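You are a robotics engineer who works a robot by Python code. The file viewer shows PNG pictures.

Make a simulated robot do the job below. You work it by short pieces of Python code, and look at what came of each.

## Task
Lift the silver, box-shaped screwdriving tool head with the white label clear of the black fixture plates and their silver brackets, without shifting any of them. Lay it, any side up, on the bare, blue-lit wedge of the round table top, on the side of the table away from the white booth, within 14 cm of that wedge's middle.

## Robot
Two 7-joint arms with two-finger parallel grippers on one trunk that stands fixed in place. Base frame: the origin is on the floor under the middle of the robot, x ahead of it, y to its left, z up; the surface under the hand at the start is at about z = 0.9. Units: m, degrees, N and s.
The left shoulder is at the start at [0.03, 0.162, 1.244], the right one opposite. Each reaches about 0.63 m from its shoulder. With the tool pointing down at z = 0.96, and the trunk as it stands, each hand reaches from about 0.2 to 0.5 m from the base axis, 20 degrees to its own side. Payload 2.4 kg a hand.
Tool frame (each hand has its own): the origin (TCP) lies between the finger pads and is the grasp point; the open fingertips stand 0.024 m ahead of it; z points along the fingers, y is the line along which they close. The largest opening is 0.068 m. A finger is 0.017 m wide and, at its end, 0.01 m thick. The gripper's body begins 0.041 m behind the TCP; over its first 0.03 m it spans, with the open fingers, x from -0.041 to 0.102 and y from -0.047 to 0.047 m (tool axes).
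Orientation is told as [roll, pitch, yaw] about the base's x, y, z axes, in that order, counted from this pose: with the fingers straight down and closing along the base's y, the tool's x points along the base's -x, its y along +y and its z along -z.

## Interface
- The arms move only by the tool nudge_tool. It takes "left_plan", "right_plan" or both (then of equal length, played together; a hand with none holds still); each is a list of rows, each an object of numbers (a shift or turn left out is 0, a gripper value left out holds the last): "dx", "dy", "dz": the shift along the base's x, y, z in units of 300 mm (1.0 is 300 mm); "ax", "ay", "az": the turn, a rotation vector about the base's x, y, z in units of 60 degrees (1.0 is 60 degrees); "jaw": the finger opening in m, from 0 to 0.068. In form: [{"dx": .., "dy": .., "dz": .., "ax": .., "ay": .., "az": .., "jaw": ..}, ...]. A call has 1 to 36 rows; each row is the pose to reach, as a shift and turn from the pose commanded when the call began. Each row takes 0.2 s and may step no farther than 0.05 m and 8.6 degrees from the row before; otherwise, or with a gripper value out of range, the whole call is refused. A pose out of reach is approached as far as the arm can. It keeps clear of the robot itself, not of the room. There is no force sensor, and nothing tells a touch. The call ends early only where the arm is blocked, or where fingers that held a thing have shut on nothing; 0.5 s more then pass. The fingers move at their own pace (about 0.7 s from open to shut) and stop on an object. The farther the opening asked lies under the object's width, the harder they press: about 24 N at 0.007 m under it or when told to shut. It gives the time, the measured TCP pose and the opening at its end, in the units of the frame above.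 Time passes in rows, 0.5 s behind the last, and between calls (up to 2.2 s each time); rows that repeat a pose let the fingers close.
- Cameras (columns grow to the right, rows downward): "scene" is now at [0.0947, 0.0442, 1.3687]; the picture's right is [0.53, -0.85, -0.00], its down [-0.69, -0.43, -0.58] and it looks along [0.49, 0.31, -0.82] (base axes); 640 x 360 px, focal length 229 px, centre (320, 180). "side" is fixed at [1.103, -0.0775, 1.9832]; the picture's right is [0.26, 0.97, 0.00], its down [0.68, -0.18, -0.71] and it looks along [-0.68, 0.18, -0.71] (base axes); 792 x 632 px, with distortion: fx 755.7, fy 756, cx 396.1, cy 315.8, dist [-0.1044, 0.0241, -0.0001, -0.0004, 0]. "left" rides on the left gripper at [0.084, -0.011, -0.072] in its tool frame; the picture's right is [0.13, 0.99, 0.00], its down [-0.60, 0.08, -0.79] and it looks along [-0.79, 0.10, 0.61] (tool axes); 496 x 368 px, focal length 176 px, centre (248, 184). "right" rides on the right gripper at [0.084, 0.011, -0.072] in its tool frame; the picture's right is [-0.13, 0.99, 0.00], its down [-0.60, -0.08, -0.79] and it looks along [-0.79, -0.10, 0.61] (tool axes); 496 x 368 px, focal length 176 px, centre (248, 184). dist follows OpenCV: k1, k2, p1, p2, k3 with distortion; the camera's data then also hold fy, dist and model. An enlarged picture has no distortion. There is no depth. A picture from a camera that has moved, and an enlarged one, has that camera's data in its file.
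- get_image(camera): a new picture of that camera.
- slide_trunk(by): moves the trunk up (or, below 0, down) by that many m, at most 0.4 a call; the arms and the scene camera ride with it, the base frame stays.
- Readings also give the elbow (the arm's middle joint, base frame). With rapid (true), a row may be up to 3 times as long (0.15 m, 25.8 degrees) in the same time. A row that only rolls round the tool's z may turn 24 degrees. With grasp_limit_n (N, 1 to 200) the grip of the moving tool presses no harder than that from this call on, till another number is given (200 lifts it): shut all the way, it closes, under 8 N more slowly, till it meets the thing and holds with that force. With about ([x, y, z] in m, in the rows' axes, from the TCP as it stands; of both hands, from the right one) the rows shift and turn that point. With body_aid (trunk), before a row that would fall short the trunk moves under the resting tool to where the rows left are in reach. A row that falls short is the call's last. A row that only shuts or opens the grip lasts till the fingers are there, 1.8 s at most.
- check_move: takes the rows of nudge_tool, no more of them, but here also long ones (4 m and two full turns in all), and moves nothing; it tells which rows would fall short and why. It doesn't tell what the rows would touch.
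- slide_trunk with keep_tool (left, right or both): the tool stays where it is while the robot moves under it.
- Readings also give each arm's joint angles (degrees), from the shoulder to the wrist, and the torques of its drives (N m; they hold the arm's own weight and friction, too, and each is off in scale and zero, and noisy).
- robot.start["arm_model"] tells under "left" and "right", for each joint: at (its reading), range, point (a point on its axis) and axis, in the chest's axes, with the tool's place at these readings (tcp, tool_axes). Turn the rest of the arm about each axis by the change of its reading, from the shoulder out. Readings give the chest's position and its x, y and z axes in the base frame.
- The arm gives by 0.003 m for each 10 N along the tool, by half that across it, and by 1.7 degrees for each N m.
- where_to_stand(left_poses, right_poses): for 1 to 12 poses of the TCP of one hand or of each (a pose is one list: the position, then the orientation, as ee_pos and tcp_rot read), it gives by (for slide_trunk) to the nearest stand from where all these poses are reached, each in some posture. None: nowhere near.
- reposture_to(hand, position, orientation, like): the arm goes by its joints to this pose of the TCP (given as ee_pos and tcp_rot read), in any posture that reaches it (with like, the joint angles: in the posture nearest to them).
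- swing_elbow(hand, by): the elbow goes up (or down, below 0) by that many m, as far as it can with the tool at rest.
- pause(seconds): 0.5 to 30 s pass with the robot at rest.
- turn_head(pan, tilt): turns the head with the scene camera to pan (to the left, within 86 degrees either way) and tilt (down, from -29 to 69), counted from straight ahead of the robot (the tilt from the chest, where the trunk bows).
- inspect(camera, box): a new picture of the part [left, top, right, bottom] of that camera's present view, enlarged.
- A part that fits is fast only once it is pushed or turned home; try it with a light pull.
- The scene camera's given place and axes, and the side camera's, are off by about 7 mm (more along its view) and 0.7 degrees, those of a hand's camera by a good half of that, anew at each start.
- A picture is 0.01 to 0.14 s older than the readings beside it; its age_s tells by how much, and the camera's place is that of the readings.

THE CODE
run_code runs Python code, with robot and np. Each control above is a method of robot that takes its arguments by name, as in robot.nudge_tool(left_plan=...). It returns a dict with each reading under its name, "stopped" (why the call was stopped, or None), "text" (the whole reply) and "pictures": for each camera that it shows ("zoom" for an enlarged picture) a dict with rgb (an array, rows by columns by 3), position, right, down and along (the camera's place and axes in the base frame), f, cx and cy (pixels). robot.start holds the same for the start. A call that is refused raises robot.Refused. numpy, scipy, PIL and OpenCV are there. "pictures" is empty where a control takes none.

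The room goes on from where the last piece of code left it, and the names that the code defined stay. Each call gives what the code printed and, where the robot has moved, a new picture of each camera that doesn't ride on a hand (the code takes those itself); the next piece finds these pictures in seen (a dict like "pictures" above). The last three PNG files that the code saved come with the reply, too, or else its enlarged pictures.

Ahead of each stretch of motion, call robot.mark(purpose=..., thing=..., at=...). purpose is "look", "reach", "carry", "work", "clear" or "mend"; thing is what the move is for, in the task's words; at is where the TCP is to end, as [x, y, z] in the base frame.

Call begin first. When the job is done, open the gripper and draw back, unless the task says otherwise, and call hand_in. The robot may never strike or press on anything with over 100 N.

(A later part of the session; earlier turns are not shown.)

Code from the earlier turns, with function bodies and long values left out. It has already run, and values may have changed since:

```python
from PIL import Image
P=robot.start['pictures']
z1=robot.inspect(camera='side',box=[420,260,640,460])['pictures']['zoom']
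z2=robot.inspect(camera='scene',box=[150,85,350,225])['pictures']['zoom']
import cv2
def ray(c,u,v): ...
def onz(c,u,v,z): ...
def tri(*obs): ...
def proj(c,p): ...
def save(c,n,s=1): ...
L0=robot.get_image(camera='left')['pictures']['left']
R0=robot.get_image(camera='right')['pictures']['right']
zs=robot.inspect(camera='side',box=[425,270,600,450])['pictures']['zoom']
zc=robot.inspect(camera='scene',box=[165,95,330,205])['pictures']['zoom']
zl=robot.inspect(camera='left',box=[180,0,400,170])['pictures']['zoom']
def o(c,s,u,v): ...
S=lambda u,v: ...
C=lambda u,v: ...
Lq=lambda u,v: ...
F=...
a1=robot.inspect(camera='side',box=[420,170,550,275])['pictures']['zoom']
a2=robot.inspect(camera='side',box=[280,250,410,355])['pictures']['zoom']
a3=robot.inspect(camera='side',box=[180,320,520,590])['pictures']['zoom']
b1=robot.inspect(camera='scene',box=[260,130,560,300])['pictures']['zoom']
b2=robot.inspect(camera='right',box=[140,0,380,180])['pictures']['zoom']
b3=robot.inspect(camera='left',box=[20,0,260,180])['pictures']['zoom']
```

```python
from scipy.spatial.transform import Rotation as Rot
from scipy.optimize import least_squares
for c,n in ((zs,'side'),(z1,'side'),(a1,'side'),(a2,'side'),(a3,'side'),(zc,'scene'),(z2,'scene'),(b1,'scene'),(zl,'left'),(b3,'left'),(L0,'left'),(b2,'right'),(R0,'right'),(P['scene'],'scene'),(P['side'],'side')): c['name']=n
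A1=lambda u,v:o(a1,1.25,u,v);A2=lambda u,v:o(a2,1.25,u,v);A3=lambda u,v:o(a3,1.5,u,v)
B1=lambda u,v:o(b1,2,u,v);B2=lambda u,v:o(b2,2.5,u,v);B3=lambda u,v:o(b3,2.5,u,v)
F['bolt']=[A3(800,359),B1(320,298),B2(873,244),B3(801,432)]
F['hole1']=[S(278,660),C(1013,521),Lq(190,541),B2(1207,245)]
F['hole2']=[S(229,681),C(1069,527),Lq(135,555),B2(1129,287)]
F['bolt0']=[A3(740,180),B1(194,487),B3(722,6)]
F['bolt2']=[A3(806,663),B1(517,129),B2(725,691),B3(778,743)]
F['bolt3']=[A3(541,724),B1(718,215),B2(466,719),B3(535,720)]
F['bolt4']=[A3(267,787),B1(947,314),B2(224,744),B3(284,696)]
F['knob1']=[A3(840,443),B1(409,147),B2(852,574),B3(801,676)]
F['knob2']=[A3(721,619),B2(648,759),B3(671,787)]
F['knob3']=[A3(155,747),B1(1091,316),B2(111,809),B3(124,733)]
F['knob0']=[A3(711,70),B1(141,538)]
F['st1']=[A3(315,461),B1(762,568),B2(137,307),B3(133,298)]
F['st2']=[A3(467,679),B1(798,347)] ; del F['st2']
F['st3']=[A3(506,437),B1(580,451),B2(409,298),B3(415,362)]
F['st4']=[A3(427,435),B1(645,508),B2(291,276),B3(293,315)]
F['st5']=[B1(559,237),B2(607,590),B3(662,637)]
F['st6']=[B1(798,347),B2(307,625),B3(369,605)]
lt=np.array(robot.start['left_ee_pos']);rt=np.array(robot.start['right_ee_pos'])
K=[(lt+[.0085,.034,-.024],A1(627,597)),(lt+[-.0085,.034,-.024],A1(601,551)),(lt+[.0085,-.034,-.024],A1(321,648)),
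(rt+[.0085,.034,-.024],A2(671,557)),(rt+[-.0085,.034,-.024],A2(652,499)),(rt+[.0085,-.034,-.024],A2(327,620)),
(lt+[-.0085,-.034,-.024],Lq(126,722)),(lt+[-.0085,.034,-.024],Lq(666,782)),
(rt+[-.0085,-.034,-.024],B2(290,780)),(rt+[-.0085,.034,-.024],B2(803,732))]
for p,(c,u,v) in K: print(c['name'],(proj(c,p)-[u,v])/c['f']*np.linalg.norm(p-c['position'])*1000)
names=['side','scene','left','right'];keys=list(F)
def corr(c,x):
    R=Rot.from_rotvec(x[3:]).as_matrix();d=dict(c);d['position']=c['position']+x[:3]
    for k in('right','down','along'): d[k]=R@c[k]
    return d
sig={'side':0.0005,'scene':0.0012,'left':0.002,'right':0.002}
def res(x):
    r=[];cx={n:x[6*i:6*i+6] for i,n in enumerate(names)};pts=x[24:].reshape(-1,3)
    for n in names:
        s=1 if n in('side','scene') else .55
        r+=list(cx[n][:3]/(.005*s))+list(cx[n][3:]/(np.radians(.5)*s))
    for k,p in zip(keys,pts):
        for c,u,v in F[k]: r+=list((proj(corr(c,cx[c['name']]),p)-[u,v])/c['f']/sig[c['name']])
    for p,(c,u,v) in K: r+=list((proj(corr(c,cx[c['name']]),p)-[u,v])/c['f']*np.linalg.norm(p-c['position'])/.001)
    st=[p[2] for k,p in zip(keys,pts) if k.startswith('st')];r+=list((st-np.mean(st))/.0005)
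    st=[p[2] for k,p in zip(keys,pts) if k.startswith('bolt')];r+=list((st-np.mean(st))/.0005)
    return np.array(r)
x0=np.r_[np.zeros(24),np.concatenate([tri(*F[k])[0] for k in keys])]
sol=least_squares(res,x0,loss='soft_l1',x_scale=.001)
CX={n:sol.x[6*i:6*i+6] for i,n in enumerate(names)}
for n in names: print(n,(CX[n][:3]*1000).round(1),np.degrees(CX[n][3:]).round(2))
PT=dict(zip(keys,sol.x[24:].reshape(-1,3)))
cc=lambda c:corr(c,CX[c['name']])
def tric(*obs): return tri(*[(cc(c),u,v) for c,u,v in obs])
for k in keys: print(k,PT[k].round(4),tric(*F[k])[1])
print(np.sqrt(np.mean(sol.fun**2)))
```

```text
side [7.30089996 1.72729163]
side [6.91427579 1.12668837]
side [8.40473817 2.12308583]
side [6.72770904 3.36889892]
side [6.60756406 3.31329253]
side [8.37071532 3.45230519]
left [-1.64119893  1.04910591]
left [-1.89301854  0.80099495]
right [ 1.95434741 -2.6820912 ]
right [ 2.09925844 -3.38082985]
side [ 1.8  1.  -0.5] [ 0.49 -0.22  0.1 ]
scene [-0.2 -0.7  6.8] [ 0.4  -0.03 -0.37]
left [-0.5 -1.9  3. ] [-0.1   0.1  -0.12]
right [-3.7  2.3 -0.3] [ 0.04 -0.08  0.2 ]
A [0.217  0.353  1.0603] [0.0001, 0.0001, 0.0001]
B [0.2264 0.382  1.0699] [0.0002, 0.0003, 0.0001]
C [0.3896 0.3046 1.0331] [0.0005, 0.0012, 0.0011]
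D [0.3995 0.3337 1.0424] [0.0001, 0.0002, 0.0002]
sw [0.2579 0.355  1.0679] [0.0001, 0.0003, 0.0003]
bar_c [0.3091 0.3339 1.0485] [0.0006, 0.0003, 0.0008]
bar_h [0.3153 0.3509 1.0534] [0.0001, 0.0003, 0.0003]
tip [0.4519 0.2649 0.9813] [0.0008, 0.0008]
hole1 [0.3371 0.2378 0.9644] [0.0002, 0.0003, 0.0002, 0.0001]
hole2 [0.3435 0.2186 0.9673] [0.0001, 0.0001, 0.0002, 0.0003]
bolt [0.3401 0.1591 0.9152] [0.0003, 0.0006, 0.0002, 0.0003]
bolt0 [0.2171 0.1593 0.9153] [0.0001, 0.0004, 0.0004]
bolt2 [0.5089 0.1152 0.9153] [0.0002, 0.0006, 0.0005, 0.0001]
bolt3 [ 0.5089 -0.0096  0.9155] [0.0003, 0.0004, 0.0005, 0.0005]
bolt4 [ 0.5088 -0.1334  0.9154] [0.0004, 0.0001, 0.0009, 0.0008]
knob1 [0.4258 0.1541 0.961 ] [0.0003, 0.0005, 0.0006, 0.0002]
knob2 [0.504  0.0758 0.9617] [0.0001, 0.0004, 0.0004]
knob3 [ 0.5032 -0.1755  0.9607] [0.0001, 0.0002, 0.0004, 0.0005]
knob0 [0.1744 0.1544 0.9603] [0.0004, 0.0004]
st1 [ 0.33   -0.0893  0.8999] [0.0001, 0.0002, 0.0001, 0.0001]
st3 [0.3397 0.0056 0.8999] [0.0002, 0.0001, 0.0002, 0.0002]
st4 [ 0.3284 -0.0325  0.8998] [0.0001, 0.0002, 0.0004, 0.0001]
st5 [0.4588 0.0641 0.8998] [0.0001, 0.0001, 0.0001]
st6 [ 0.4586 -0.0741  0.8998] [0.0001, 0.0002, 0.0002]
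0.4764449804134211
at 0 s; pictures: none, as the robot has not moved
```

```python
O=(PT['A']+PT['B']+PT['C']+PT['D'])/4
U=(PT['C']+PT['D']-PT['A']-PT['B']);U/=np.linalg.norm(U)
V=(PT['B']+PT['D']-PT['A']-PT['C']);V-=U*(V@U);V/=np.linalg.norm(V);W=np.cross(U,V)
RT=np.c_[U,V,W];print(O,U,V,W)
loc=lambda p:(RT.T@(np.array(p)-O)*1000).round(1)
def onp(ob,axis,val):
    c,u,v=ob;o_,d=ray(cc(c),u,v);n=RT[:,axis];t=(val/1000-(o_-O)@n)/(d@n);return loc(o_+t*d)
for k in 'A B C D sw bar_c bar_h tip'.split(): print(k,loc(PT[k]))
G={'brk top outer rear':[S(380,355),C(712,487),Lq(360,412)],
'brk top outer front':[S(383,382),C(746,470),Lq(346,452)],
'brk top inner rear':[C(634,386),],
'nose brk outer rear':[S(395,637),C(997,346),Lq(248,706)],
'nose brk outer front':[S(397,667),C(1019,334)],
'blk top1':[S(368,371),C(730,502),Lq(343,403)],
'blk top2':[S(388,399),C(758,464),Lq(347,470)],
'blk top3':[S(208,464),C(917,600),Lq(141,397)],
'blk top4':[S(229,494),C(940,556),Lq(149,458)],
'blk bot3':[C(901,641),Lq(190,351)],
'blk bot1':[C(722,556),Lq(381,361)],
'red rear':[S(490,561),C(872,316),Lq(335,722)],
'hose at box':[S(511,440),C(752,325)],
'bat stripe h':[S(646,57),C(177,389),Lq(993,195)],
'bat stripe c':[S(477,87),C(284,549),Lq(748,8)],
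}
for k,v in G.items():
    if len(v)>1:
        p,e=tric(*v);print(k,loc(p),p,e)
print('top edges',[onp(x,2,-1) for x in (S(492,150),S(526,620),C(390,462),C(945,225),C(305,345),C(876,126),Lq(650,228),Lq(832,345),Lq(338,797),Lq(440,860))])
print('front bottom',[onp(x,0,96) for x in (S(563,727),S(702,712),S(536,627),S(675,610))])
for n,pl in (('plate1',[(b1,155,640),(b1,470,140)]),):
    print([onz(cc(c),u/2,v/2,.918).round(3) for c,u,v in pl])
edge=[onz(cc(b1),u/2,v/2,.9) for u,v in((160,657),(300,669),(500,662),(700,624),(850,569),(950,514),(1066,421))]
print(np.round(edge,3));print([onz(cc(b1),u/2,v/2,.9).round(3) for u,v in((468,155),(1063,418))])
E=np.array(edge)[:,:2];s=np.linalg.lstsq(np.c_[2*E,np.ones(len(E))],(E**2).sum(1),rcond=None)[0];TC=s[:2];TR=np.sqrt(s[2]+TC@TC);print(TC,TR)
```

```text
[0.30812364 0.34331875 1.0514152 ] [ 0.95206431 -0.26630088 -0.15052372] [0.30039777 0.90681427 0.29571786] [ 0.05774713 -0.32675941  0.9433417 ]
A [-90.7 -15.9  -0. ]
B [-90.9  15.9   0. ]
C [ 90.6 -16.    0. ]
D [90.9 16.  -0. ]
sw [-53.4   0.4   8.8]
bar_c [ 3.9 -9.1  0.4]
bar_h [ 4.5  9.6 -0.2]
tip [168.3 -48.7 -32.2]
brk top outer rear [-23.4 -66.8 -12.8] [0.265  0.2932 1.0231] [0.0003, 0.0008, 0.0008]
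brk top outer front [-11.8 -66.4 -12.5] [0.2762 0.2903 1.0218] [0.0001, 0.0008, 0.0007]
nose brk outer rear [ 87.3 -66.7 -10.8] [0.3706 0.2631 1.0084] [0.0002, 0.0013, 0.0014]
nose brk outer front [ 97.1 -66.8 -12.4] [0.3798 0.2609 1.0053] [0.0, 0.0]
blk top1 [-20.5 -72.2 -16.7] [0.266  0.2888 1.0174] [0.0002, 0.001, 0.0011]
blk top2 [ -6.4 -65.3 -14.9] [0.2816 0.2907 1.019 ] [0.0003, 0.0005, 0.0006]
blk top3 [   8.8 -127.5  -14.7] [0.2774 0.2302 0.9985] [0.0004, 0.0007, 0.0007]
blk top4 [  23.1 -120.2  -12.5] [0.2933 0.2323 1.0006] [0.0002, 0.0004, 0.0004]
blk bot3 [  10.1 -128.1  -48.7] [0.2765 0.2404 0.9661] [0.0005, 0.0005]
blk bot1 [-20.3 -73.  -49.3] [0.264  0.2986 0.9864] [0.0001, 0.0001]
red rear [ 63.3 -35.6  -9.9] [0.3571 0.2974 1.022 ] [0.0015, 0.0072, 0.0069]
hose at box [ 19.5 -24.4 -10.5] [0.3187 0.3194 1.0314] [0.0006, 0.0006]
bat stripe h [-129.7   31.   -12.9] [0.1932 0.4102 1.0679] [0.0003, 0.0001, 0.0004]
bat stripe c [-129.2  -27.3  -12.1] [0.1762 0.3569 1.0514] [0.0005, 0.0006, 0.0002]
top edges [array([-91.8, -22.5,  -1. ]), array([ 93.4, -23.2,  -1. ]), array([-96.8, -22.1,  -1. ]), array([ 94.2, -24.4,  -1. ]), array([-97.6,  21.5,  -1. ]), array([98.1, 20.8, -1. ]), array([-97.1, -23.4,  -1. ]), array([-99.6,  21.5,  -1. ]), array([ 95.3, -21.8,  -1. ]), array([96.2, 22.9, -1. ])]
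front bottom [array([ 96. , -23.5, -66.4]), array([ 96. ,  21.2, -68.6]), array([ 96. , -20.4,  -1.7]), array([96. , 22.8, -3.1])]
[array([0.15 , 0.134, 0.918]), array([0.484, 0.136, 0.918])]
[[ 0.147  0.132  0.9  ]
 [ 0.176  0.075  0.9  ]
 [ 0.226  0.     0.9  ]
 [ 0.29  -0.072  0.9  ]
 [ 0.351 -0.125  0.9  ]
 [ 0.404 -0.16   0.9  ]
 [ 0.487 -0.203  0.9  ]]
[array([0.487, 0.136, 0.9  ]), array([ 0.488, -0.202,  0.9  ])]
[0.74350916 0.39662816] 0.6522518507813647
at 0 s; pictures: none, as the robot has not moved
```

```python
def prism(poly,w0,w1):
    n=len(poly);L=[]
    for i in range(n):
        a,b=poly[i],poly[(i+1)%n]
        L+=[[(*a,w0),(*b,w0)],[(*a,w1),(*b,w1)],[(*a,w0),(*a,w1)]]
    return L
def box(u0,u1,v0,v1,w0,w1): return prism([(u0,v0),(u1,v0),(u1,v1),(u0,v1)],w0,w1)
def cyl(ax,c,r,ts):
    L=[];th=np.linspace(0,2*np.pi,33)
    for t in ts:
        if ax==0:L.append([(t,c[0]+r*np.cos(a),c[1]+r*np.sin(a)) for a in th])
        else:L.append([(c[0]+r*np.cos(a),t,c[1]+r*np.sin(a)) for a in th])
    return L
def model():
    return {'box':box(-97,97,-22.5,22.5,-66,0),'bat':box(-138,-97,-29,32,-56,-10),'motor':cyl(0,(-49,-33),17,[-122,-70,-23.4]),
    'brk':box(-23.4,-11.6,-67,-22.5,-54,-12.3),'blk':prism([(-20.5,-72.5),(-6.4,-65.3),(23,-120.2),(9,-127.7)],-50,-15),
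    'nb':box(87,97,-67,-22.5,-54,-12),'nose':cyl(0,(-49,-33),12,[97,125])+cyl(0,(-49,-33),3,[168]),
    'handle':cyl(1,(0,-33),21,[22.5,60,103]),'flange':cyl(1,(0,-33),32,[103,110])}
M=model()
def overlay(c,s,name,O_=None,R_=None,extra=[]):
    O_=O if O_ is None else O_;R_=RT if R_ is None else R_
    im=cv2.resize(c['rgb'],None,fx=s,fy=s,interpolation=cv2.INTER_CUBIC);im=(255*(im/255.)**.7).astype(np.uint8);k=cc(c)
    for Ls in M.values():
        for l in Ls:
            p=np.array([proj(k,O_+R_@np.array(q)/1000)*s for q in l]);cv2.polylines(im,[(p*16).astype(np.int32)],False,(0,255,0),1,cv2.LINE_AA,4)
    for l in extra:
        p=np.array([proj(k,q)*s for q in l]);cv2.polylines(im,[(p*16).astype(np.int32)],False,(255,0,0),1,cv2.LINE_AA,4)
    Image.fromarray(im).save(name)
overlay(zs,1.5,'o1.png');overlay(zc,2,'o2.png');overlay(zl,2.5,'o3.png')
```

```text
at 0 s; pictures: o1.png, o2.png, o3.png
```

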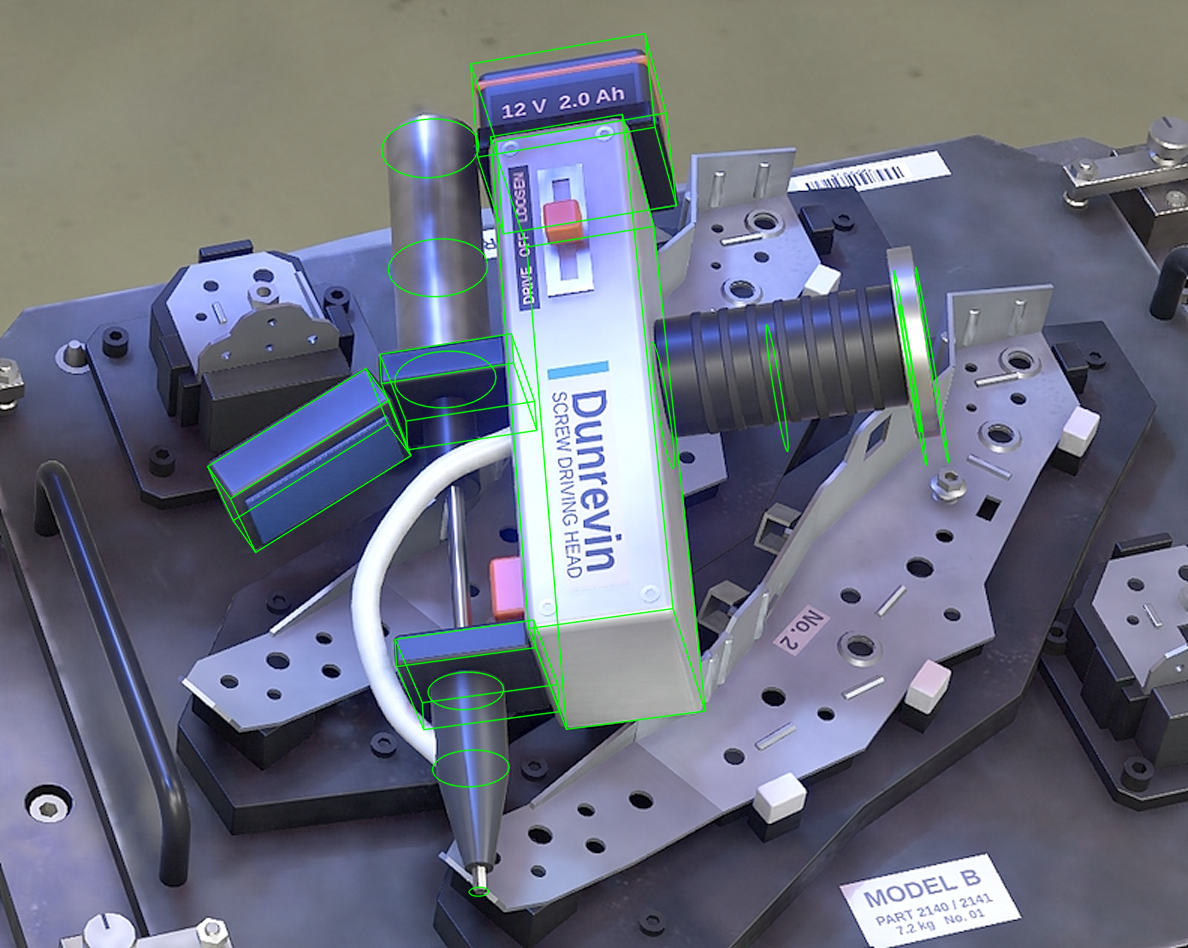

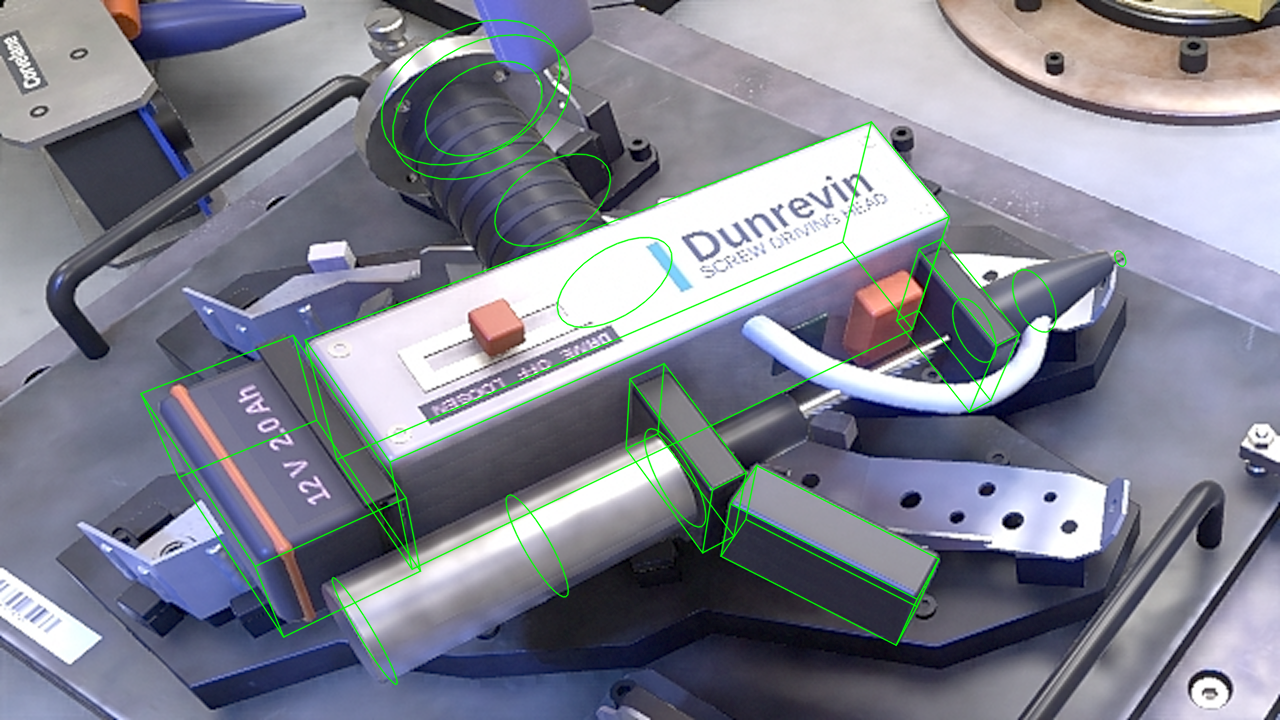

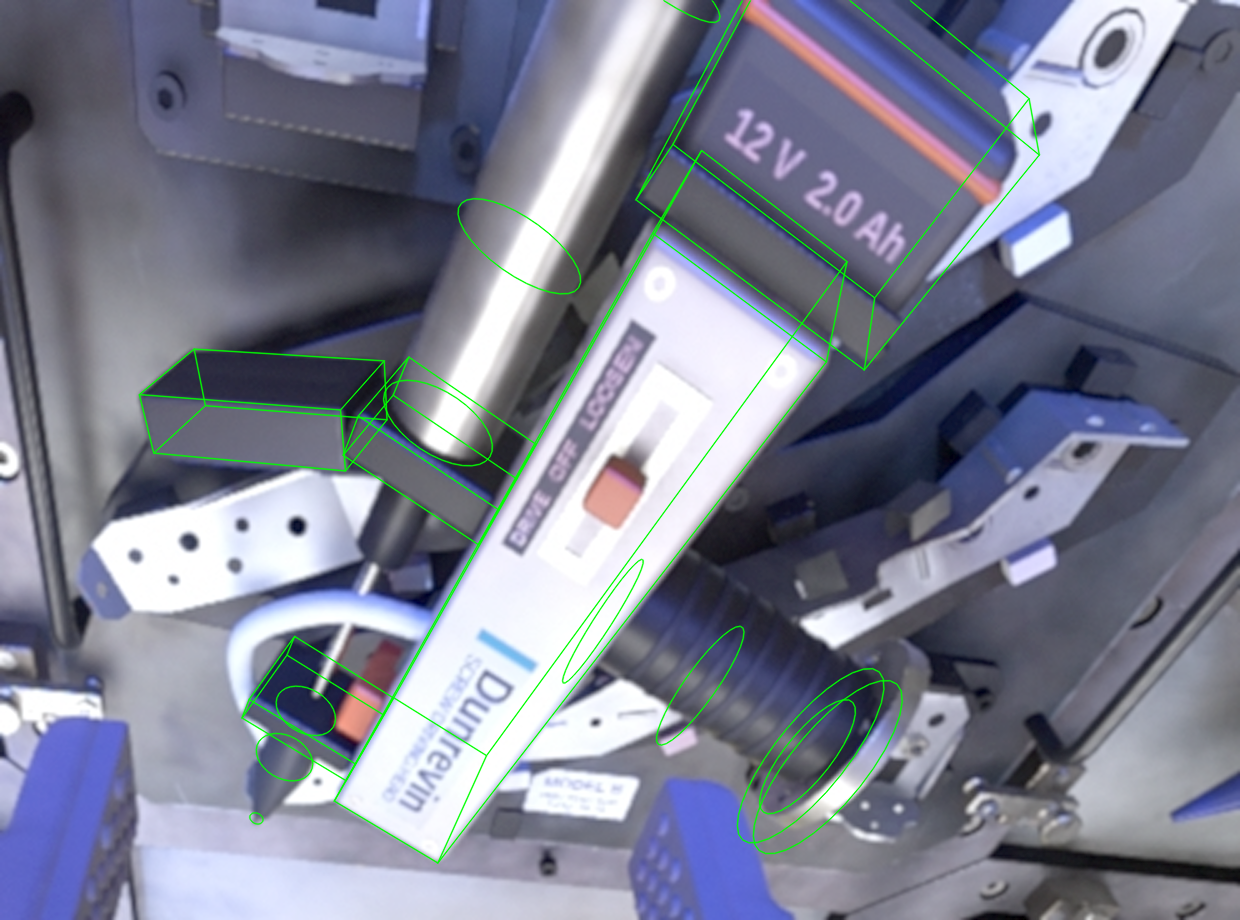

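```python
M['handle']=cyl(1,(-12,-33),21,[22.5,40,60,80,102]);M['flange']=cyl(1,(-12,-33),31.5,[102,109]);M['motor']=cyl(0,(-48.5,-33),16,[-123,-70,-23.4])
M['hose']=[[(19.5,-22,-10.5),(35,-55,-10),(70,-76,-12),(100,-72,-20),(120,-58,-28)]]
overlay(zs,1.5,'o1.png');overlay(zc,2,'o2.png');overlay(zl,2.5,'o3.png')
print('ring',tric((L0,155/2,450/2),(P['scene'],1215/2,208/2)))
gx,gy=np.meshgrid(np.arange(.1,.487,.002),np.arange(-.25,.136,.002));m=np.hypot(gx-TC[0],gy-TC[1])<TR
WM=np.array([gx[m].mean(),gy[m].mean()]);print('wedge middle',WM)
pts=np.array([q for Ls in M.values() for l in Ls for q in l])/1000
for yaw in range(-120,91,10):
    R=Rot.from_euler('z',yaw,degrees=True).as_matrix();q=(pts@R.T)[:,:2];best=None
    for x in np.arange(.25,.45,.003):
        for y in np.arange(-.1,.1,.003):
            p=q+[x,y];c1=.487-p[:,0].max();c2=.136-p[:,1].max();c3=TR-np.linalg.norm(p-TC,axis=1).max()
            s=min(c1,c2,c3)
            if best is None or s>best[0]:best=(s,x,y,c1,c2,c3)
    # with 20 mm to the plates
    x=.487-.02-q[:,0].max();y=.136-.02-q[:,1].max()
    bx=(np.array([k for l in M['box'] for k in l])/1000@R.T)[:,:2]+[x,y]
    print(yaw,np.round(best,3),'| 20mm:',round(x,3),round(y,3),'all',round(TR-np.linalg.norm(q+[x,y]-TC,axis=1).max(),3),'box',round(TR-np.linalg.norm(bx-TC,axis=1).max(),3))
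```

```text
ring (array([ 0.937 , -0.3324,  0.9908]), [0.0017, 0.0017])
wedge middle [0.35911492 0.00815757]
-120 [-0.029  0.4    0.026 -0.029 -0.029 -0.029] | 20mm: 0.351 -0.023 all -0.098 box -0.022
-110 [-0.03   0.4    0.026 -0.03  -0.03  -0.028] | 20mm: 0.35 -0.024 all -0.099 box -0.022
-100 [-0.028  0.4    0.023 -0.028 -0.028 -0.026] | 20mm: 0.352 -0.025 all -0.094 box -0.018
-90 [-0.022  0.4    0.02  -0.022 -0.022 -0.021] | 20mm: 0.358 -0.022 all -0.08 box -0.005
-80 [-0.019  0.391  0.014 -0.015 -0.019 -0.019] | 20mm: 0.356 -0.025 all -0.071 box -0.0
-70 [-0.013  0.385  0.008 -0.007 -0.013 -0.012] | 20mm: 0.358 -0.025 all -0.054 box 0.012
-60 [-0.005  0.385  0.005 -0.002 -0.005 -0.004] | 20mm: 0.363 -0.02 all -0.037 box 0.032
-50 [-0.     0.391  0.008 -0.     0.002 -0.   ] | 20mm: 0.371 -0.01 all -0.027 box 0.058
-40 [0.003 0.385 0.017 0.003 0.006 0.003] | 20mm: 0.368 0.003 all -0.019 box 0.071
-30 [-0.003  0.367  0.02  -0.002 -0.    -0.003] | 20mm: 0.345 -0.0 all -0.033 box 0.036
-20 [-0.007  0.352  0.023 -0.007 -0.004 -0.006] | 20mm: 0.325 -0.001 all -0.043 box 0.007
-10 [-0.016  0.343  0.035 -0.013 -0.014 -0.016] | 20mm: 0.31 0.001 all -0.063 box -0.015
0 [-0.02   0.337  0.047 -0.018 -0.02  -0.02 ] | 20mm: 0.299 0.007 all -0.075 box -0.028
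10 [-0.024  0.337  0.047 -0.024 -0.022 -0.023] | 20mm: 0.293 0.005 all -0.084 box -0.04
20 [-0.024  0.334  0.05  -0.023 -0.023 -0.024] | 20mm: 0.291 0.007 all -0.084 box -0.043
30 [-0.021  0.337  0.053 -0.021 -0.021 -0.021] | 20mm: 0.296 0.012 all -0.079 box -0.038
40 [-0.016  0.34   0.056 -0.015 -0.016 -0.015] | 20mm: 0.305 0.02 all -0.065 box -0.023
50 [-0.013  0.352  0.05  -0.013 -0.013 -0.012] | 20mm: 0.319 0.017 all -0.058 box -0.016
60 [-0.015  0.373  0.026 -0.015 -0.012 -0.013] | 20mm: 0.338 -0.006 all -0.061 box -0.019
70 [-0.018  0.382  0.011 -0.018 -0.017 -0.016] | 20mm: 0.344 -0.026 all -0.069 box -0.028
80 [-0.022  0.382 -0.001 -0.022 -0.02  -0.021] | 20mm: 0.34 -0.041 all -0.079 box -0.038
90 [-0.022  0.379 -0.01  -0.02  -0.022 -0.021] | 20mm: 0.339 -0.052 all -0.079 box -0.04
at 0 s; pictures: o1.png, o2.png, o3.png
```

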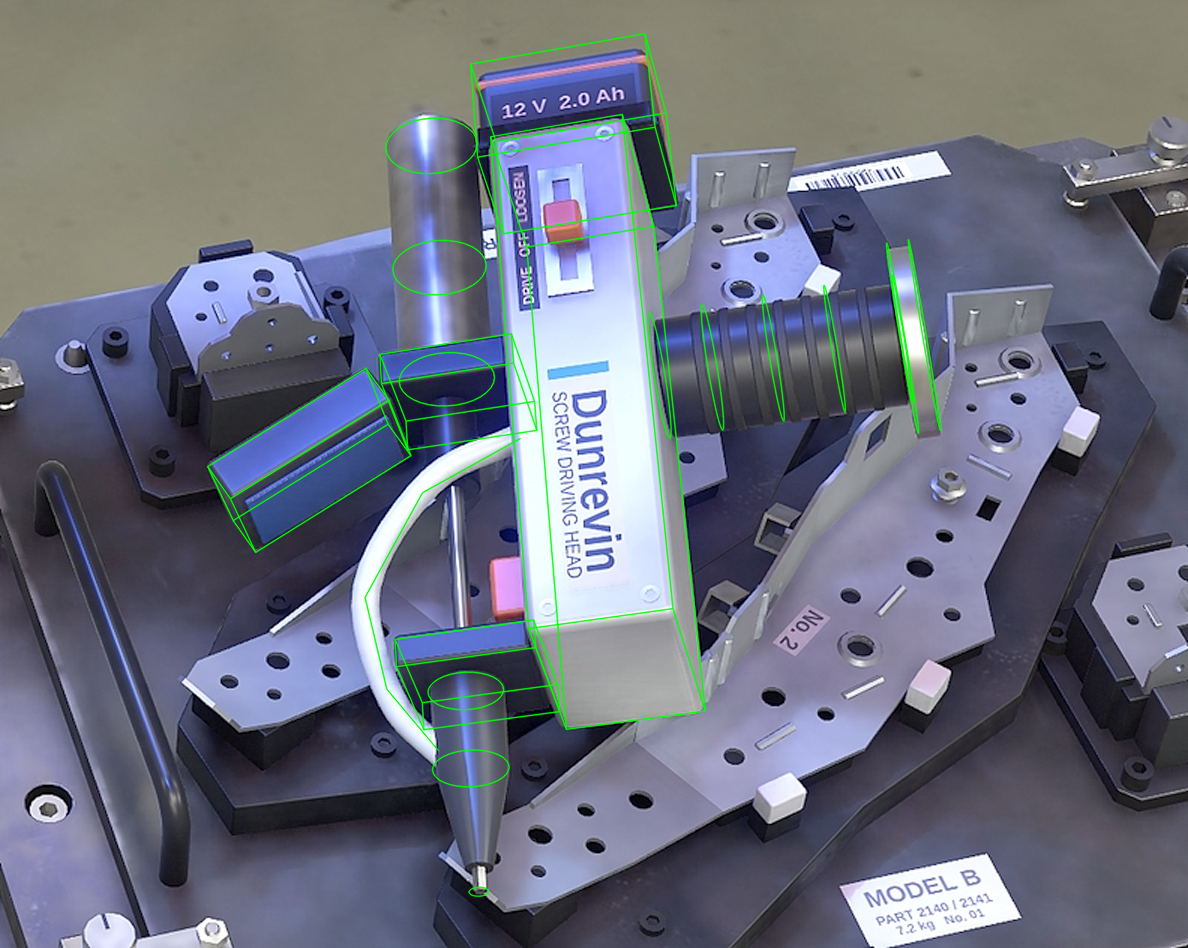

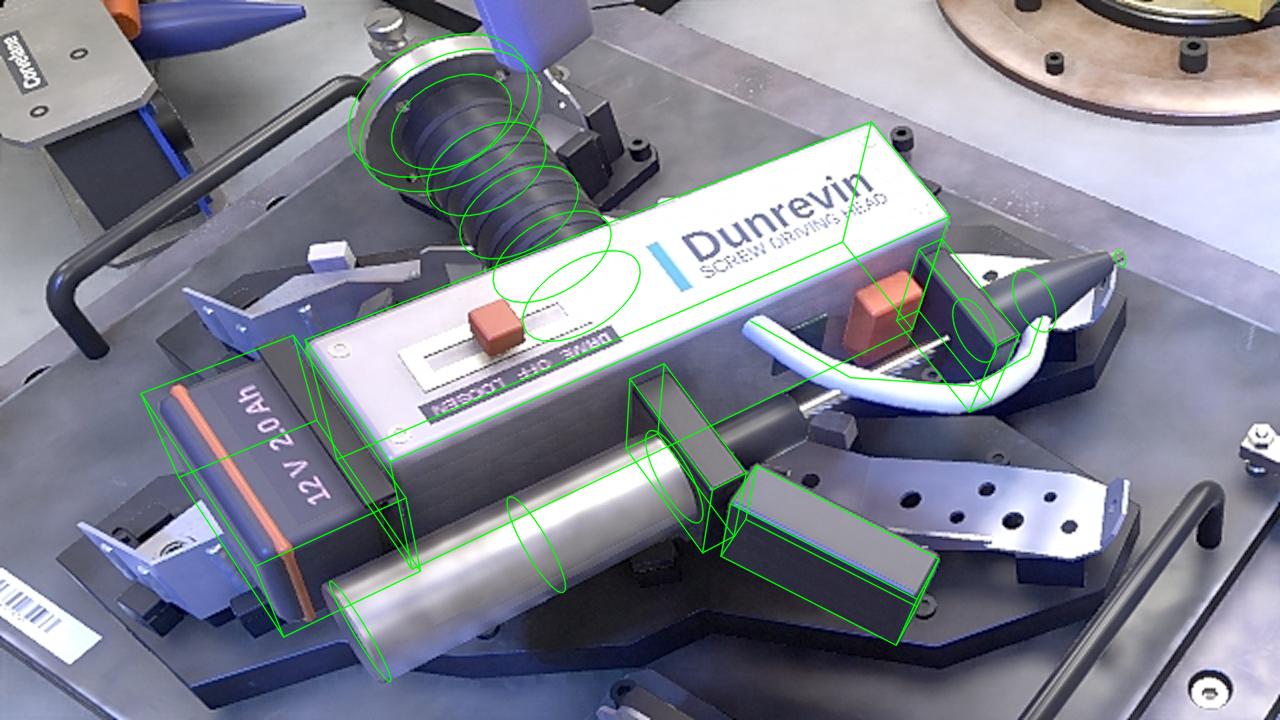

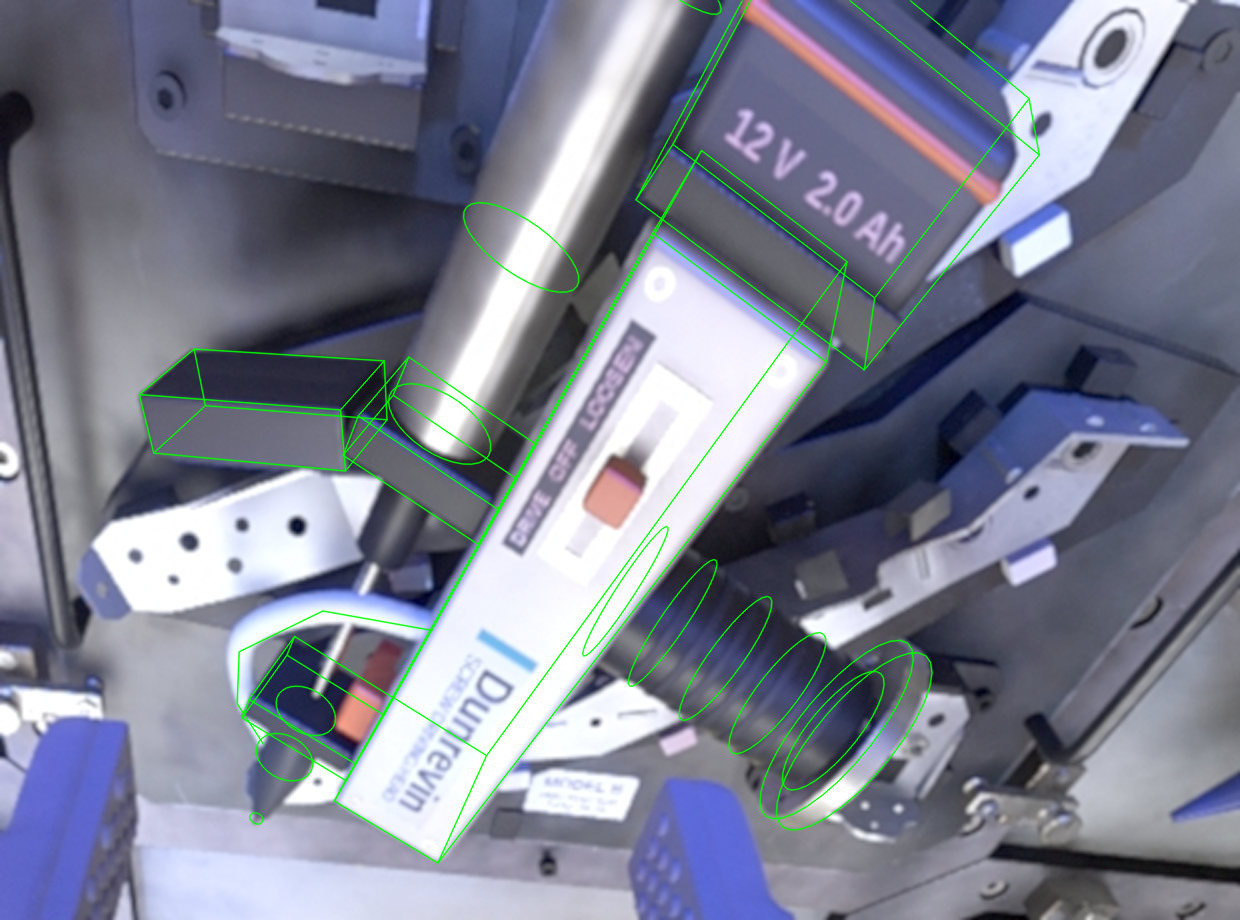

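```python
from scipy.spatial.transform import Slerp
cmd={'left':[lt.copy(),Rot.from_euler('xyz',[0,0,0],degrees=True)],'right':[rt.copy(),Rot.from_euler('xyz',[0,0,0],degrees=True)]}
def row(h,p,R,jaw=None):
    d=(np.array(p)-cmd[h][0])/.3;a=(R*cmd[h][1].inv()).as_rotvec(degrees=True)/60
    r=dict(zip(('dx','dy','dz','ax','ay','az'),map(float,np.r_[d,a])))
    if jaw is not None:r['jaw']=float(jaw)
    return r
RG=Rot.from_matrix(RT);gl=np.array([-.022,0,.0125]);PG=O+RT@gl;PRE=PG+W*.035
RP=Rot.from_euler('z',-41,degrees=True);OP=np.array([.372,.006,.966]);PP=OP+RP.apply(gl)
print(PG,PRE,RG.as_euler('xyz',degrees=True),PP)
I=Rot.identity();RA=np.array([.29,-.22,1.198])
lp=[row('left',PRE,RG),row('left',PG,RG),row('left',PG+[0,0,.07],RG),row('left',PP+[0,0,.12],RP),row('left',PP,RP),row('left',PP+[0,0,.1],RP)]
r=robot.check_move(left_plan=lp,right_plan=[row('right',RA,I)]*len(lp));print(r['text'])
```

```text
[0.28790006 0.34509287 1.06651849] [0.28992121 0.3336563  1.09953545] [ 17.40511546   8.65727825 -15.62678027] [0.35539639 0.0204333  0.9785    ]
left hand would fall short: row 4, 5, 6 (row 4: joint 1, 2 at its end (1 is at the shoulder); short by 0.077 m and 7.0 degrees; the last pose is in reach with the trunk moved by 0.1 m; with body_aid the robot looks for a place from which the rows are in reach)
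at 0 s; pictures: scene, side
```

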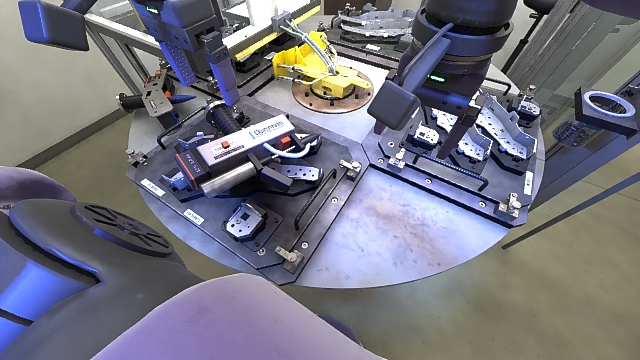

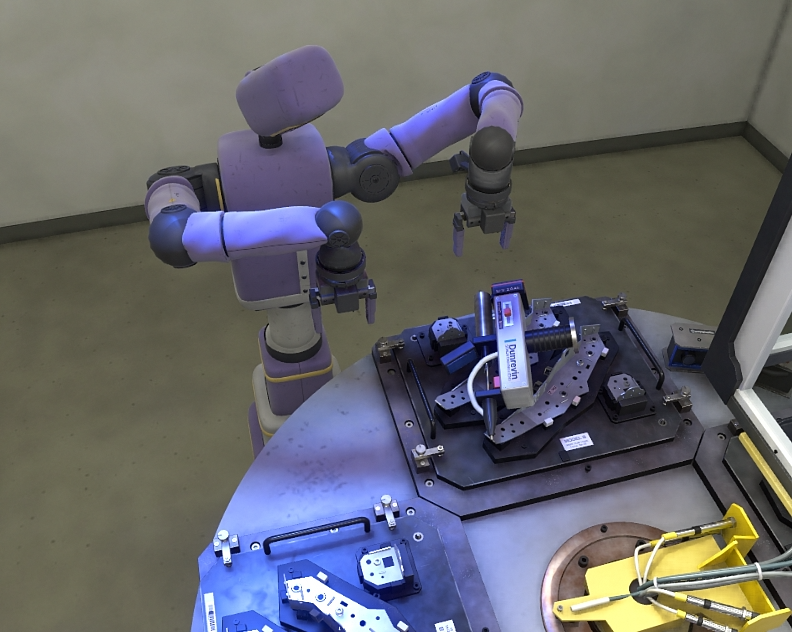

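```python
AM=robot.start['arm_model'];CP=np.array(robot.start['chest position']);CA=np.array(robot.start['chest axes']).T
def fk(h,q,CP=CP,CA=CA):
    m=AM[h];R=np.eye(3);t=np.zeros(3);J=[]
    for i in range(7):
        p=np.array(m['point'][i]);a=np.array(m['axis'][i]);a=a/np.linalg.norm(a);J.append(CP+CA@(R@p+t))
        Ri=Rot.from_rotvec(a*np.radians(q[i]-m['at'][i])).as_matrix();t=t+R@(p-Ri@p);R=R@Ri
    return CP+CA@(R@np.array(m['tcp'])+t),CA@R@np.array(m['tool_axes']).T,J
D0=np.diag([-1,1,-1.])
def ik(h,p,R,q0,ez=None):
    rg=np.array(AM[h]['range']);q0=np.array(q0,float)
    def f(q):
        pp,RR,J=fk(h,q);e=np.r_[(pp-p)*1000,Rot.from_matrix(RR@(R.as_matrix()@D0).T).as_rotvec(degrees=True)*3,(q-q0)*.005]
        return e if ez is None else np.r_[e,(J[3][2]-ez)*100]
    s=least_squares(f,np.clip(q0,rg[:,0]+.1,rg[:,1]-.1),bounds=(rg[:,0],rg[:,1]));return s.x,np.linalg.norm(s.fun[:6]),fk(h,s.x)[2][3]
print(fk('left',AM['left']['at'])[0])
for n,p,R in (('pre',PRE,RG),('g',PG,RG),('lift',PG+[0,0,.07],RG),('above',PP+[0,0,.1],RP),('place',PP,RP)):
    for ez in (1.12,1.16,1.2,1.24):
        q,e,el=ik('left',p,R,[30,55,-20,90,110,-70,20],ez);print(n,q.round(0),round(e,1),el.round(3))
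print(robot.where_to_stand(left_poses=[list(map(float,np.r_[p,R.as_euler('xyz',degrees=True)])) for p,R in ((PRE,RG),(PG,RG),(PG+[0,0,.07],RG),(PP+[0,0,.1],RP),(PP,RP))])['text'])
```

```text
[0.23663148 0.29742341 1.22981884]
pre [  58.   74.  -48.  114.   71. -115.   15.] 1.3 [0.109 0.387 1.212]
pre [  59.   74.  -48.  114.   71. -115.   15.] 0.8 [0.109 0.387 1.213]
pre [  60.   74.  -49.  114.   71. -115.   15.] 0.2 [0.109 0.387 1.214]
pre [  85.   77.  -79.  114.   76. -108.   17.] 0.0 [0.107 0.39  1.24 ]
g [  35.   70.  -27.  113.   61. -115.    9.] 0.9 [0.099 0.383 1.179]
g [  35.   70.  -27.  113.   61. -115.   10.] 0.3 [0.1   0.383 1.18 ]
g [  45.   75.  -41.  113.   66. -110.   12.] 0.0 [0.099 0.388 1.2  ]
g [ 89.  79. -91. 113.  74. -99.  16.] 0.0 [0.1   0.392 1.24 ]
lift [  84.   78.  -69.  112.   78. -115.   12.] 1.8 [0.104 0.391 1.243]
lift [  85.   78.  -70.  112.   78. -115.   12.] 1.2 [0.104 0.391 1.244]
lift [  86.   78.  -71.  112.   78. -115.   12.] 0.6 [0.104 0.391 1.245]
lift [  87.   78.  -72.  112.   79. -115.   12.] 0.1 [0.105 0.391 1.246]
above [  68.   14.  -58.   93.   66. -115.   26.] 0.6 [0.252 0.199 1.16 ]
above [  68.   14.  -58.   93.   66. -115.   26.] 0.0 [0.253 0.199 1.161]
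above [  80.   19.  -73.   93.   78. -103.   30.] 0.0 [0.26  0.216 1.2  ]
above [ 91.  21. -88.  93.  89. -91.  31.] 0.0 [0.263 0.223 1.24 ]
place [  58.   16.  -66.   88.   56. -100.   21.] 0.0 [0.232 0.204 1.12 ]
place [ 71.  19. -83.  88.  69. -88.  27.] 0.0 [0.249 0.215 1.16 ]
place [  83.   19. -100.   88.   81.  -77.   30.] 0.0 [0.261 0.214 1.2  ]
place [  94.   15. -116.   88.   93.  -64.   31.] 0.0 [0.268 0.201 1.24 ]
by: 0.1
at 0 s; pictures: scene, side
```

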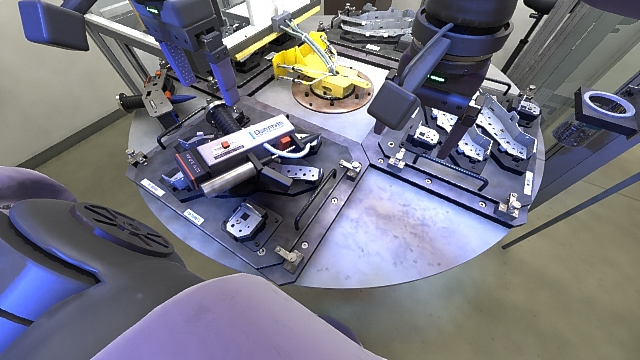

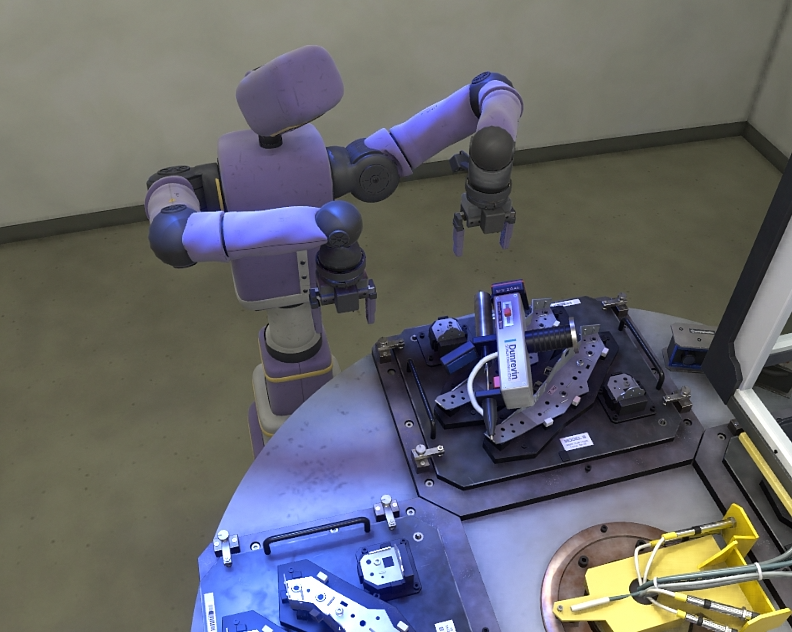

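```python
pose=lambda p,R:list(map(float,np.r_[p,R.as_euler('xyz',degrees=True)]))
for n,p,R in (('pre',PRE,RG),('g',PG,RG),('lift',PG+[0,0,.07],RG),('above.12',PP+[0,0,.12],RP),('above.1',PP+[0,0,.1],RP),('above.05',PP+[0,0,.05],RP),('place',PP,RP)):
    print(n,robot.where_to_stand(left_poses=[pose(p,R)])['text'])
q0=np.array(AM['left']['at']);PRE=PG+W*.045
q1,e,el=ik('left',PRE,RG,[85,77,-79,114,76,-108,17],1.245);print(q1,e,el)
for s in np.linspace(0,1,11):
    p,R,J=fk('left',q0+(q1-q0)*s);print(p.round(3),Rot.from_matrix(R@D0).as_euler('xyz',degrees=True).round(0),J[3].round(3))
def seg(h,p0,R0,p1,R1,n,ease=True):
    sl=Slerp([0,1],Rot.concatenate([R0,R1]));t=np.arange(1,n+1)/n
    if ease:t=t*t*(3-2*t)
    return [(np.array(p0)+(np.array(p1)-p0)*s,sl(s)) for s in t]
w=seg('left',lt,I,PRE,RG,8)+[(PG,RG),(PG+[0,0,.05],RG)]+seg('left',PG+[0,0,.05],RG,PP+[0,0,.06],RP,14)+[(PP,RP)]
print(robot.check_move(left_plan=[row('left',*x) for x in w],right_plan=[row('right',RA,I)]*len(w))['text'])
```

```text
pre by: 0.0
g by: 0.0
lift by: 0.0
above.12 by: 0.2
above.1 by: 0.1
above.05 by: 0.1
place by: 0.0
[  90.08860199   76.88210669  -82.32340697  114.30979549   78.03415979
 -109.17209386   17.6069272 ] 4.942781581423449e-05 [0.10973928 0.38912218 1.24497449]
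[0.237 0.297 1.23 ] [ 0. -0.  0.] [0.031 0.375 1.357]
[0.232 0.318 1.215] [-0. -0.  2.] [0.023 0.383 1.339]
[0.23  0.333 1.198] [-1.  0.  3.] [0.02 0.39 1.32]
[0.23  0.342 1.18 ] [-1.  1.  4.] [0.02  0.396 1.301]
[0.232 0.347 1.162] [-0.  2.  3.] [0.026 0.399 1.284]
[0.237 0.348 1.145] [0. 3. 1.] [0.034 0.401 1.268]
[0.245 0.346 1.13 ] [ 2.  4. -2.] [0.046 0.402 1.256]
[0.255 0.342 1.119] [ 4.  5. -5.] [0.061 0.401 1.247]
[0.266 0.337 1.111] [ 8.  6. -9.] [0.077 0.398 1.242]
[0.278 0.333 1.108] [ 12.   7. -12.] [0.093 0.394 1.241]
[0.29  0.33  1.109] [ 17.   9. -16.] [0.11  0.389 1.245]
left hand would fall short: row 20, 21, 22, 23, 24, 25 (row 20: joint 1, 2 at its end (1 is at the shoulder); short by 0.027 m and 2.0 degrees; another posture of the arm reaches the last pose; with body_aid the robot looks for a place from which the rows are in reach)
at 0 s; pictures: scene, side
```

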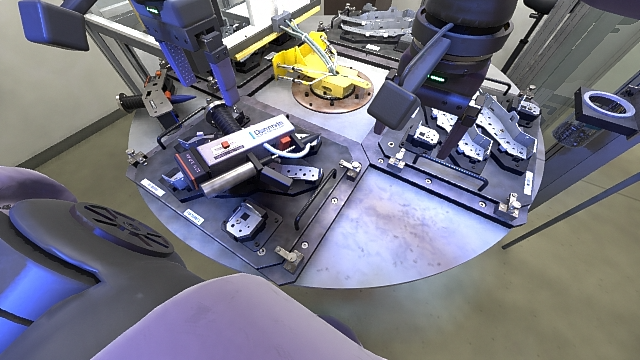

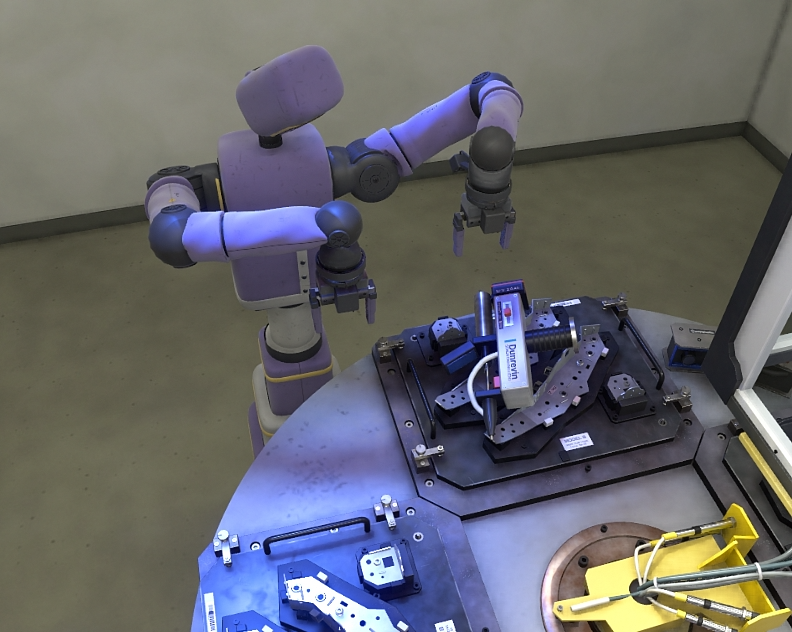

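```python
def go(h,ws,jaw=None,**kw):
    js=jaw if isinstance(jaw,list) else [jaw]*len(ws)
    r=robot.nudge_tool(**{h+'_plan':[row(h,p,R,j) for (p,R),j in zip(ws,js)]},**kw)
    if r['stopped'] is None: cmd[h]=[np.array(ws[-1][0]),ws[-1][1]]
    else: cmd[h]=[np.array(r[h+'_ee_pos']),Rot.from_euler('xyz',r[h+'_tcp_rot'],degrees=True)]
    print(r['stopped']);print(r['text']);return r
RA=np.array([.30,-.19,1.198])
robot.mark(purpose='clear',thing='blue-lit wedge of the table top',at=RA.tolist())
r=go('right',seg('right',rt,I,RA,I,9))
for n,p,R in (('above.12',PP+[0,0,.12],RP),('above.05',PP+[0,0,.05],RP)):
    print(n,robot.where_to_stand(left_poses=[pose(p,R)])['text'])
```

```text
None
clock: 2.8
left_ee_pos: [0.2417, 0.2999, 1.2284]
left_tcp_rot: [-0.1, 0.0, 0.0]
left_grip_width: 0.068
left_joint angles: [15.1, 116.3, 7.5, 115.4, 122.4, -96.4, 26.2]
left_joint torques: [3.37, 5.62, 3.08, -1.3, -0.02, 0.06, 0.06]
left_elbow: [0.0325, 0.3745, 1.3524]
right_ee_pos: [0.2988, -0.1915, 1.1961]
right_tcp_rot: [0.0, 0.1, -0.2]
right_grip_width: 0.0681
right_joint angles: [115.1, 60.4, -88.2, 115.2, -70.3, 104.3, -122.4]
right_joint torques: [5.9, 0.1, 3.1, -0.17, 0.12, -0.03, 0.09]
right_elbow: [0.1623, -0.3567, 1.2977]
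right joints allow a turn about the tool's z of: [300.0, -50.0]
trunk travel left (down, up): [-0.458, 0.392]
chest position: [0.0139, 0.0006, 1.2452]
chest axes: [[0.999, 0.0, -0.0451], [0.0, 1.0, -0.0005], [0.0451, 0.0005, 0.999]]
head pan, tilt: [32.2, 54.5]
above.12 by: 0.0
above.05 by: 0.0
at 3 s; pictures: scene, side
```

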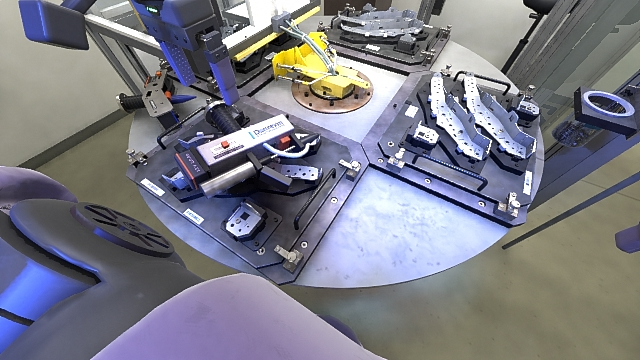

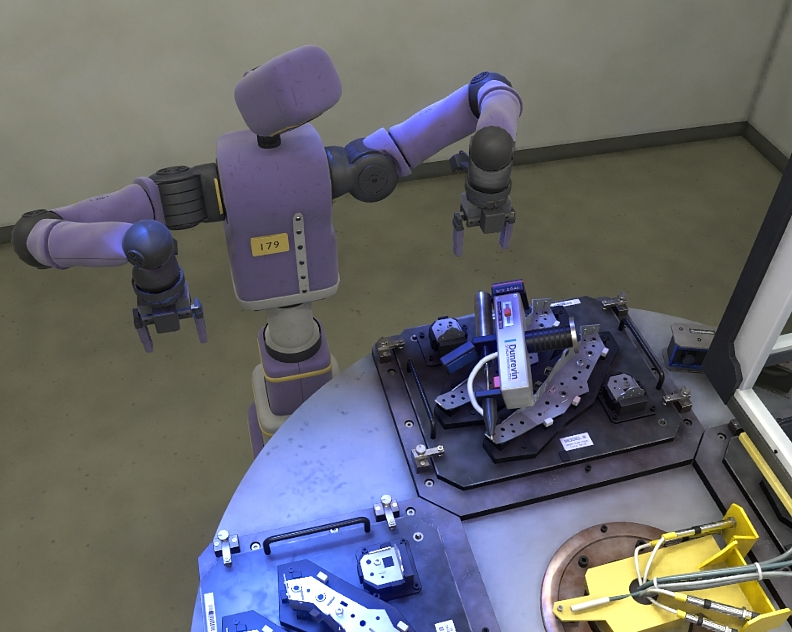

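```python
PRE=PG+W*.05
q1,e,el=ik('left',PRE,RG,[90,77,-82,114,78,-108,17],1.255);print(q1.round(1))
robot.mark(purpose='reach',thing='screwdriving tool head',at=PRE.tolist())
r=robot.reposture_to(hand='left',position=PRE.tolist(),orientation=RG.as_euler('xyz',degrees=True).tolist(),like=q1.tolist())
print(r['stopped'],r['text']);cmd['left']=[PRE.copy(),RG];rpre=r
def shot(n,box=None):
    c=robot.get_image(camera=n)['pictures'][n] if box is None else robot.inspect(camera=n,box=box)['pictures']['zoom'];c['name']=n;return c
L1=shot('left');l1=shot('left',[130,10,390,200]);s1=shot('side',[425,250,600,430])
save(L1,'l.png',2);save(l1,'l1.png',2.5);save(s1,'s1.png',1.5)
```

```text
[ 100.8   76.6  -93.4  114.3   80.2 -107.7   18.3]
None clock: 6.0
left_ee_pos: [0.2909, 0.3283, 1.1137]
left_tcp_rot: [17.4, 8.6, -15.6]
left_grip_width: 0.068
left_joint angles: [95.3, 77.5, -86.8, 115.9, 79.6, -109.2, 18.7]
left_joint torques: [5.28, -0.02, 3.52, 0.41, -0.15, -0.18, 0.08]
left_elbow: [0.107, 0.3901, 1.2495]
right_ee_pos: [0.2994, -0.191, 1.1956]
right_tcp_rot: [0.0, 0.1, -0.2]
right_grip_width: 0.0681
right_joint angles: [115.2, 60.3, -88.2, 115.3, -70.2, 104.3, -122.2]
right_joint torques: [5.82, -0.14, 2.99, -0.24, 0.11, -0.05, 0.06]
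right_elbow: [0.1623, -0.3567, 1.2977]
trunk travel left (down, up): [-0.458, 0.392]
chest position: [0.014, -0.0008, 1.2462]
chest axes: [[0.999, 0.0, -0.0456], [0.0, 1.0, -0.0006], [0.0456, 0.0005, 0.999]]
head pan, tilt: [32.2, 54.5]
at 6 s; pictures: scene, side, l.png, l1.png, s1.png
```

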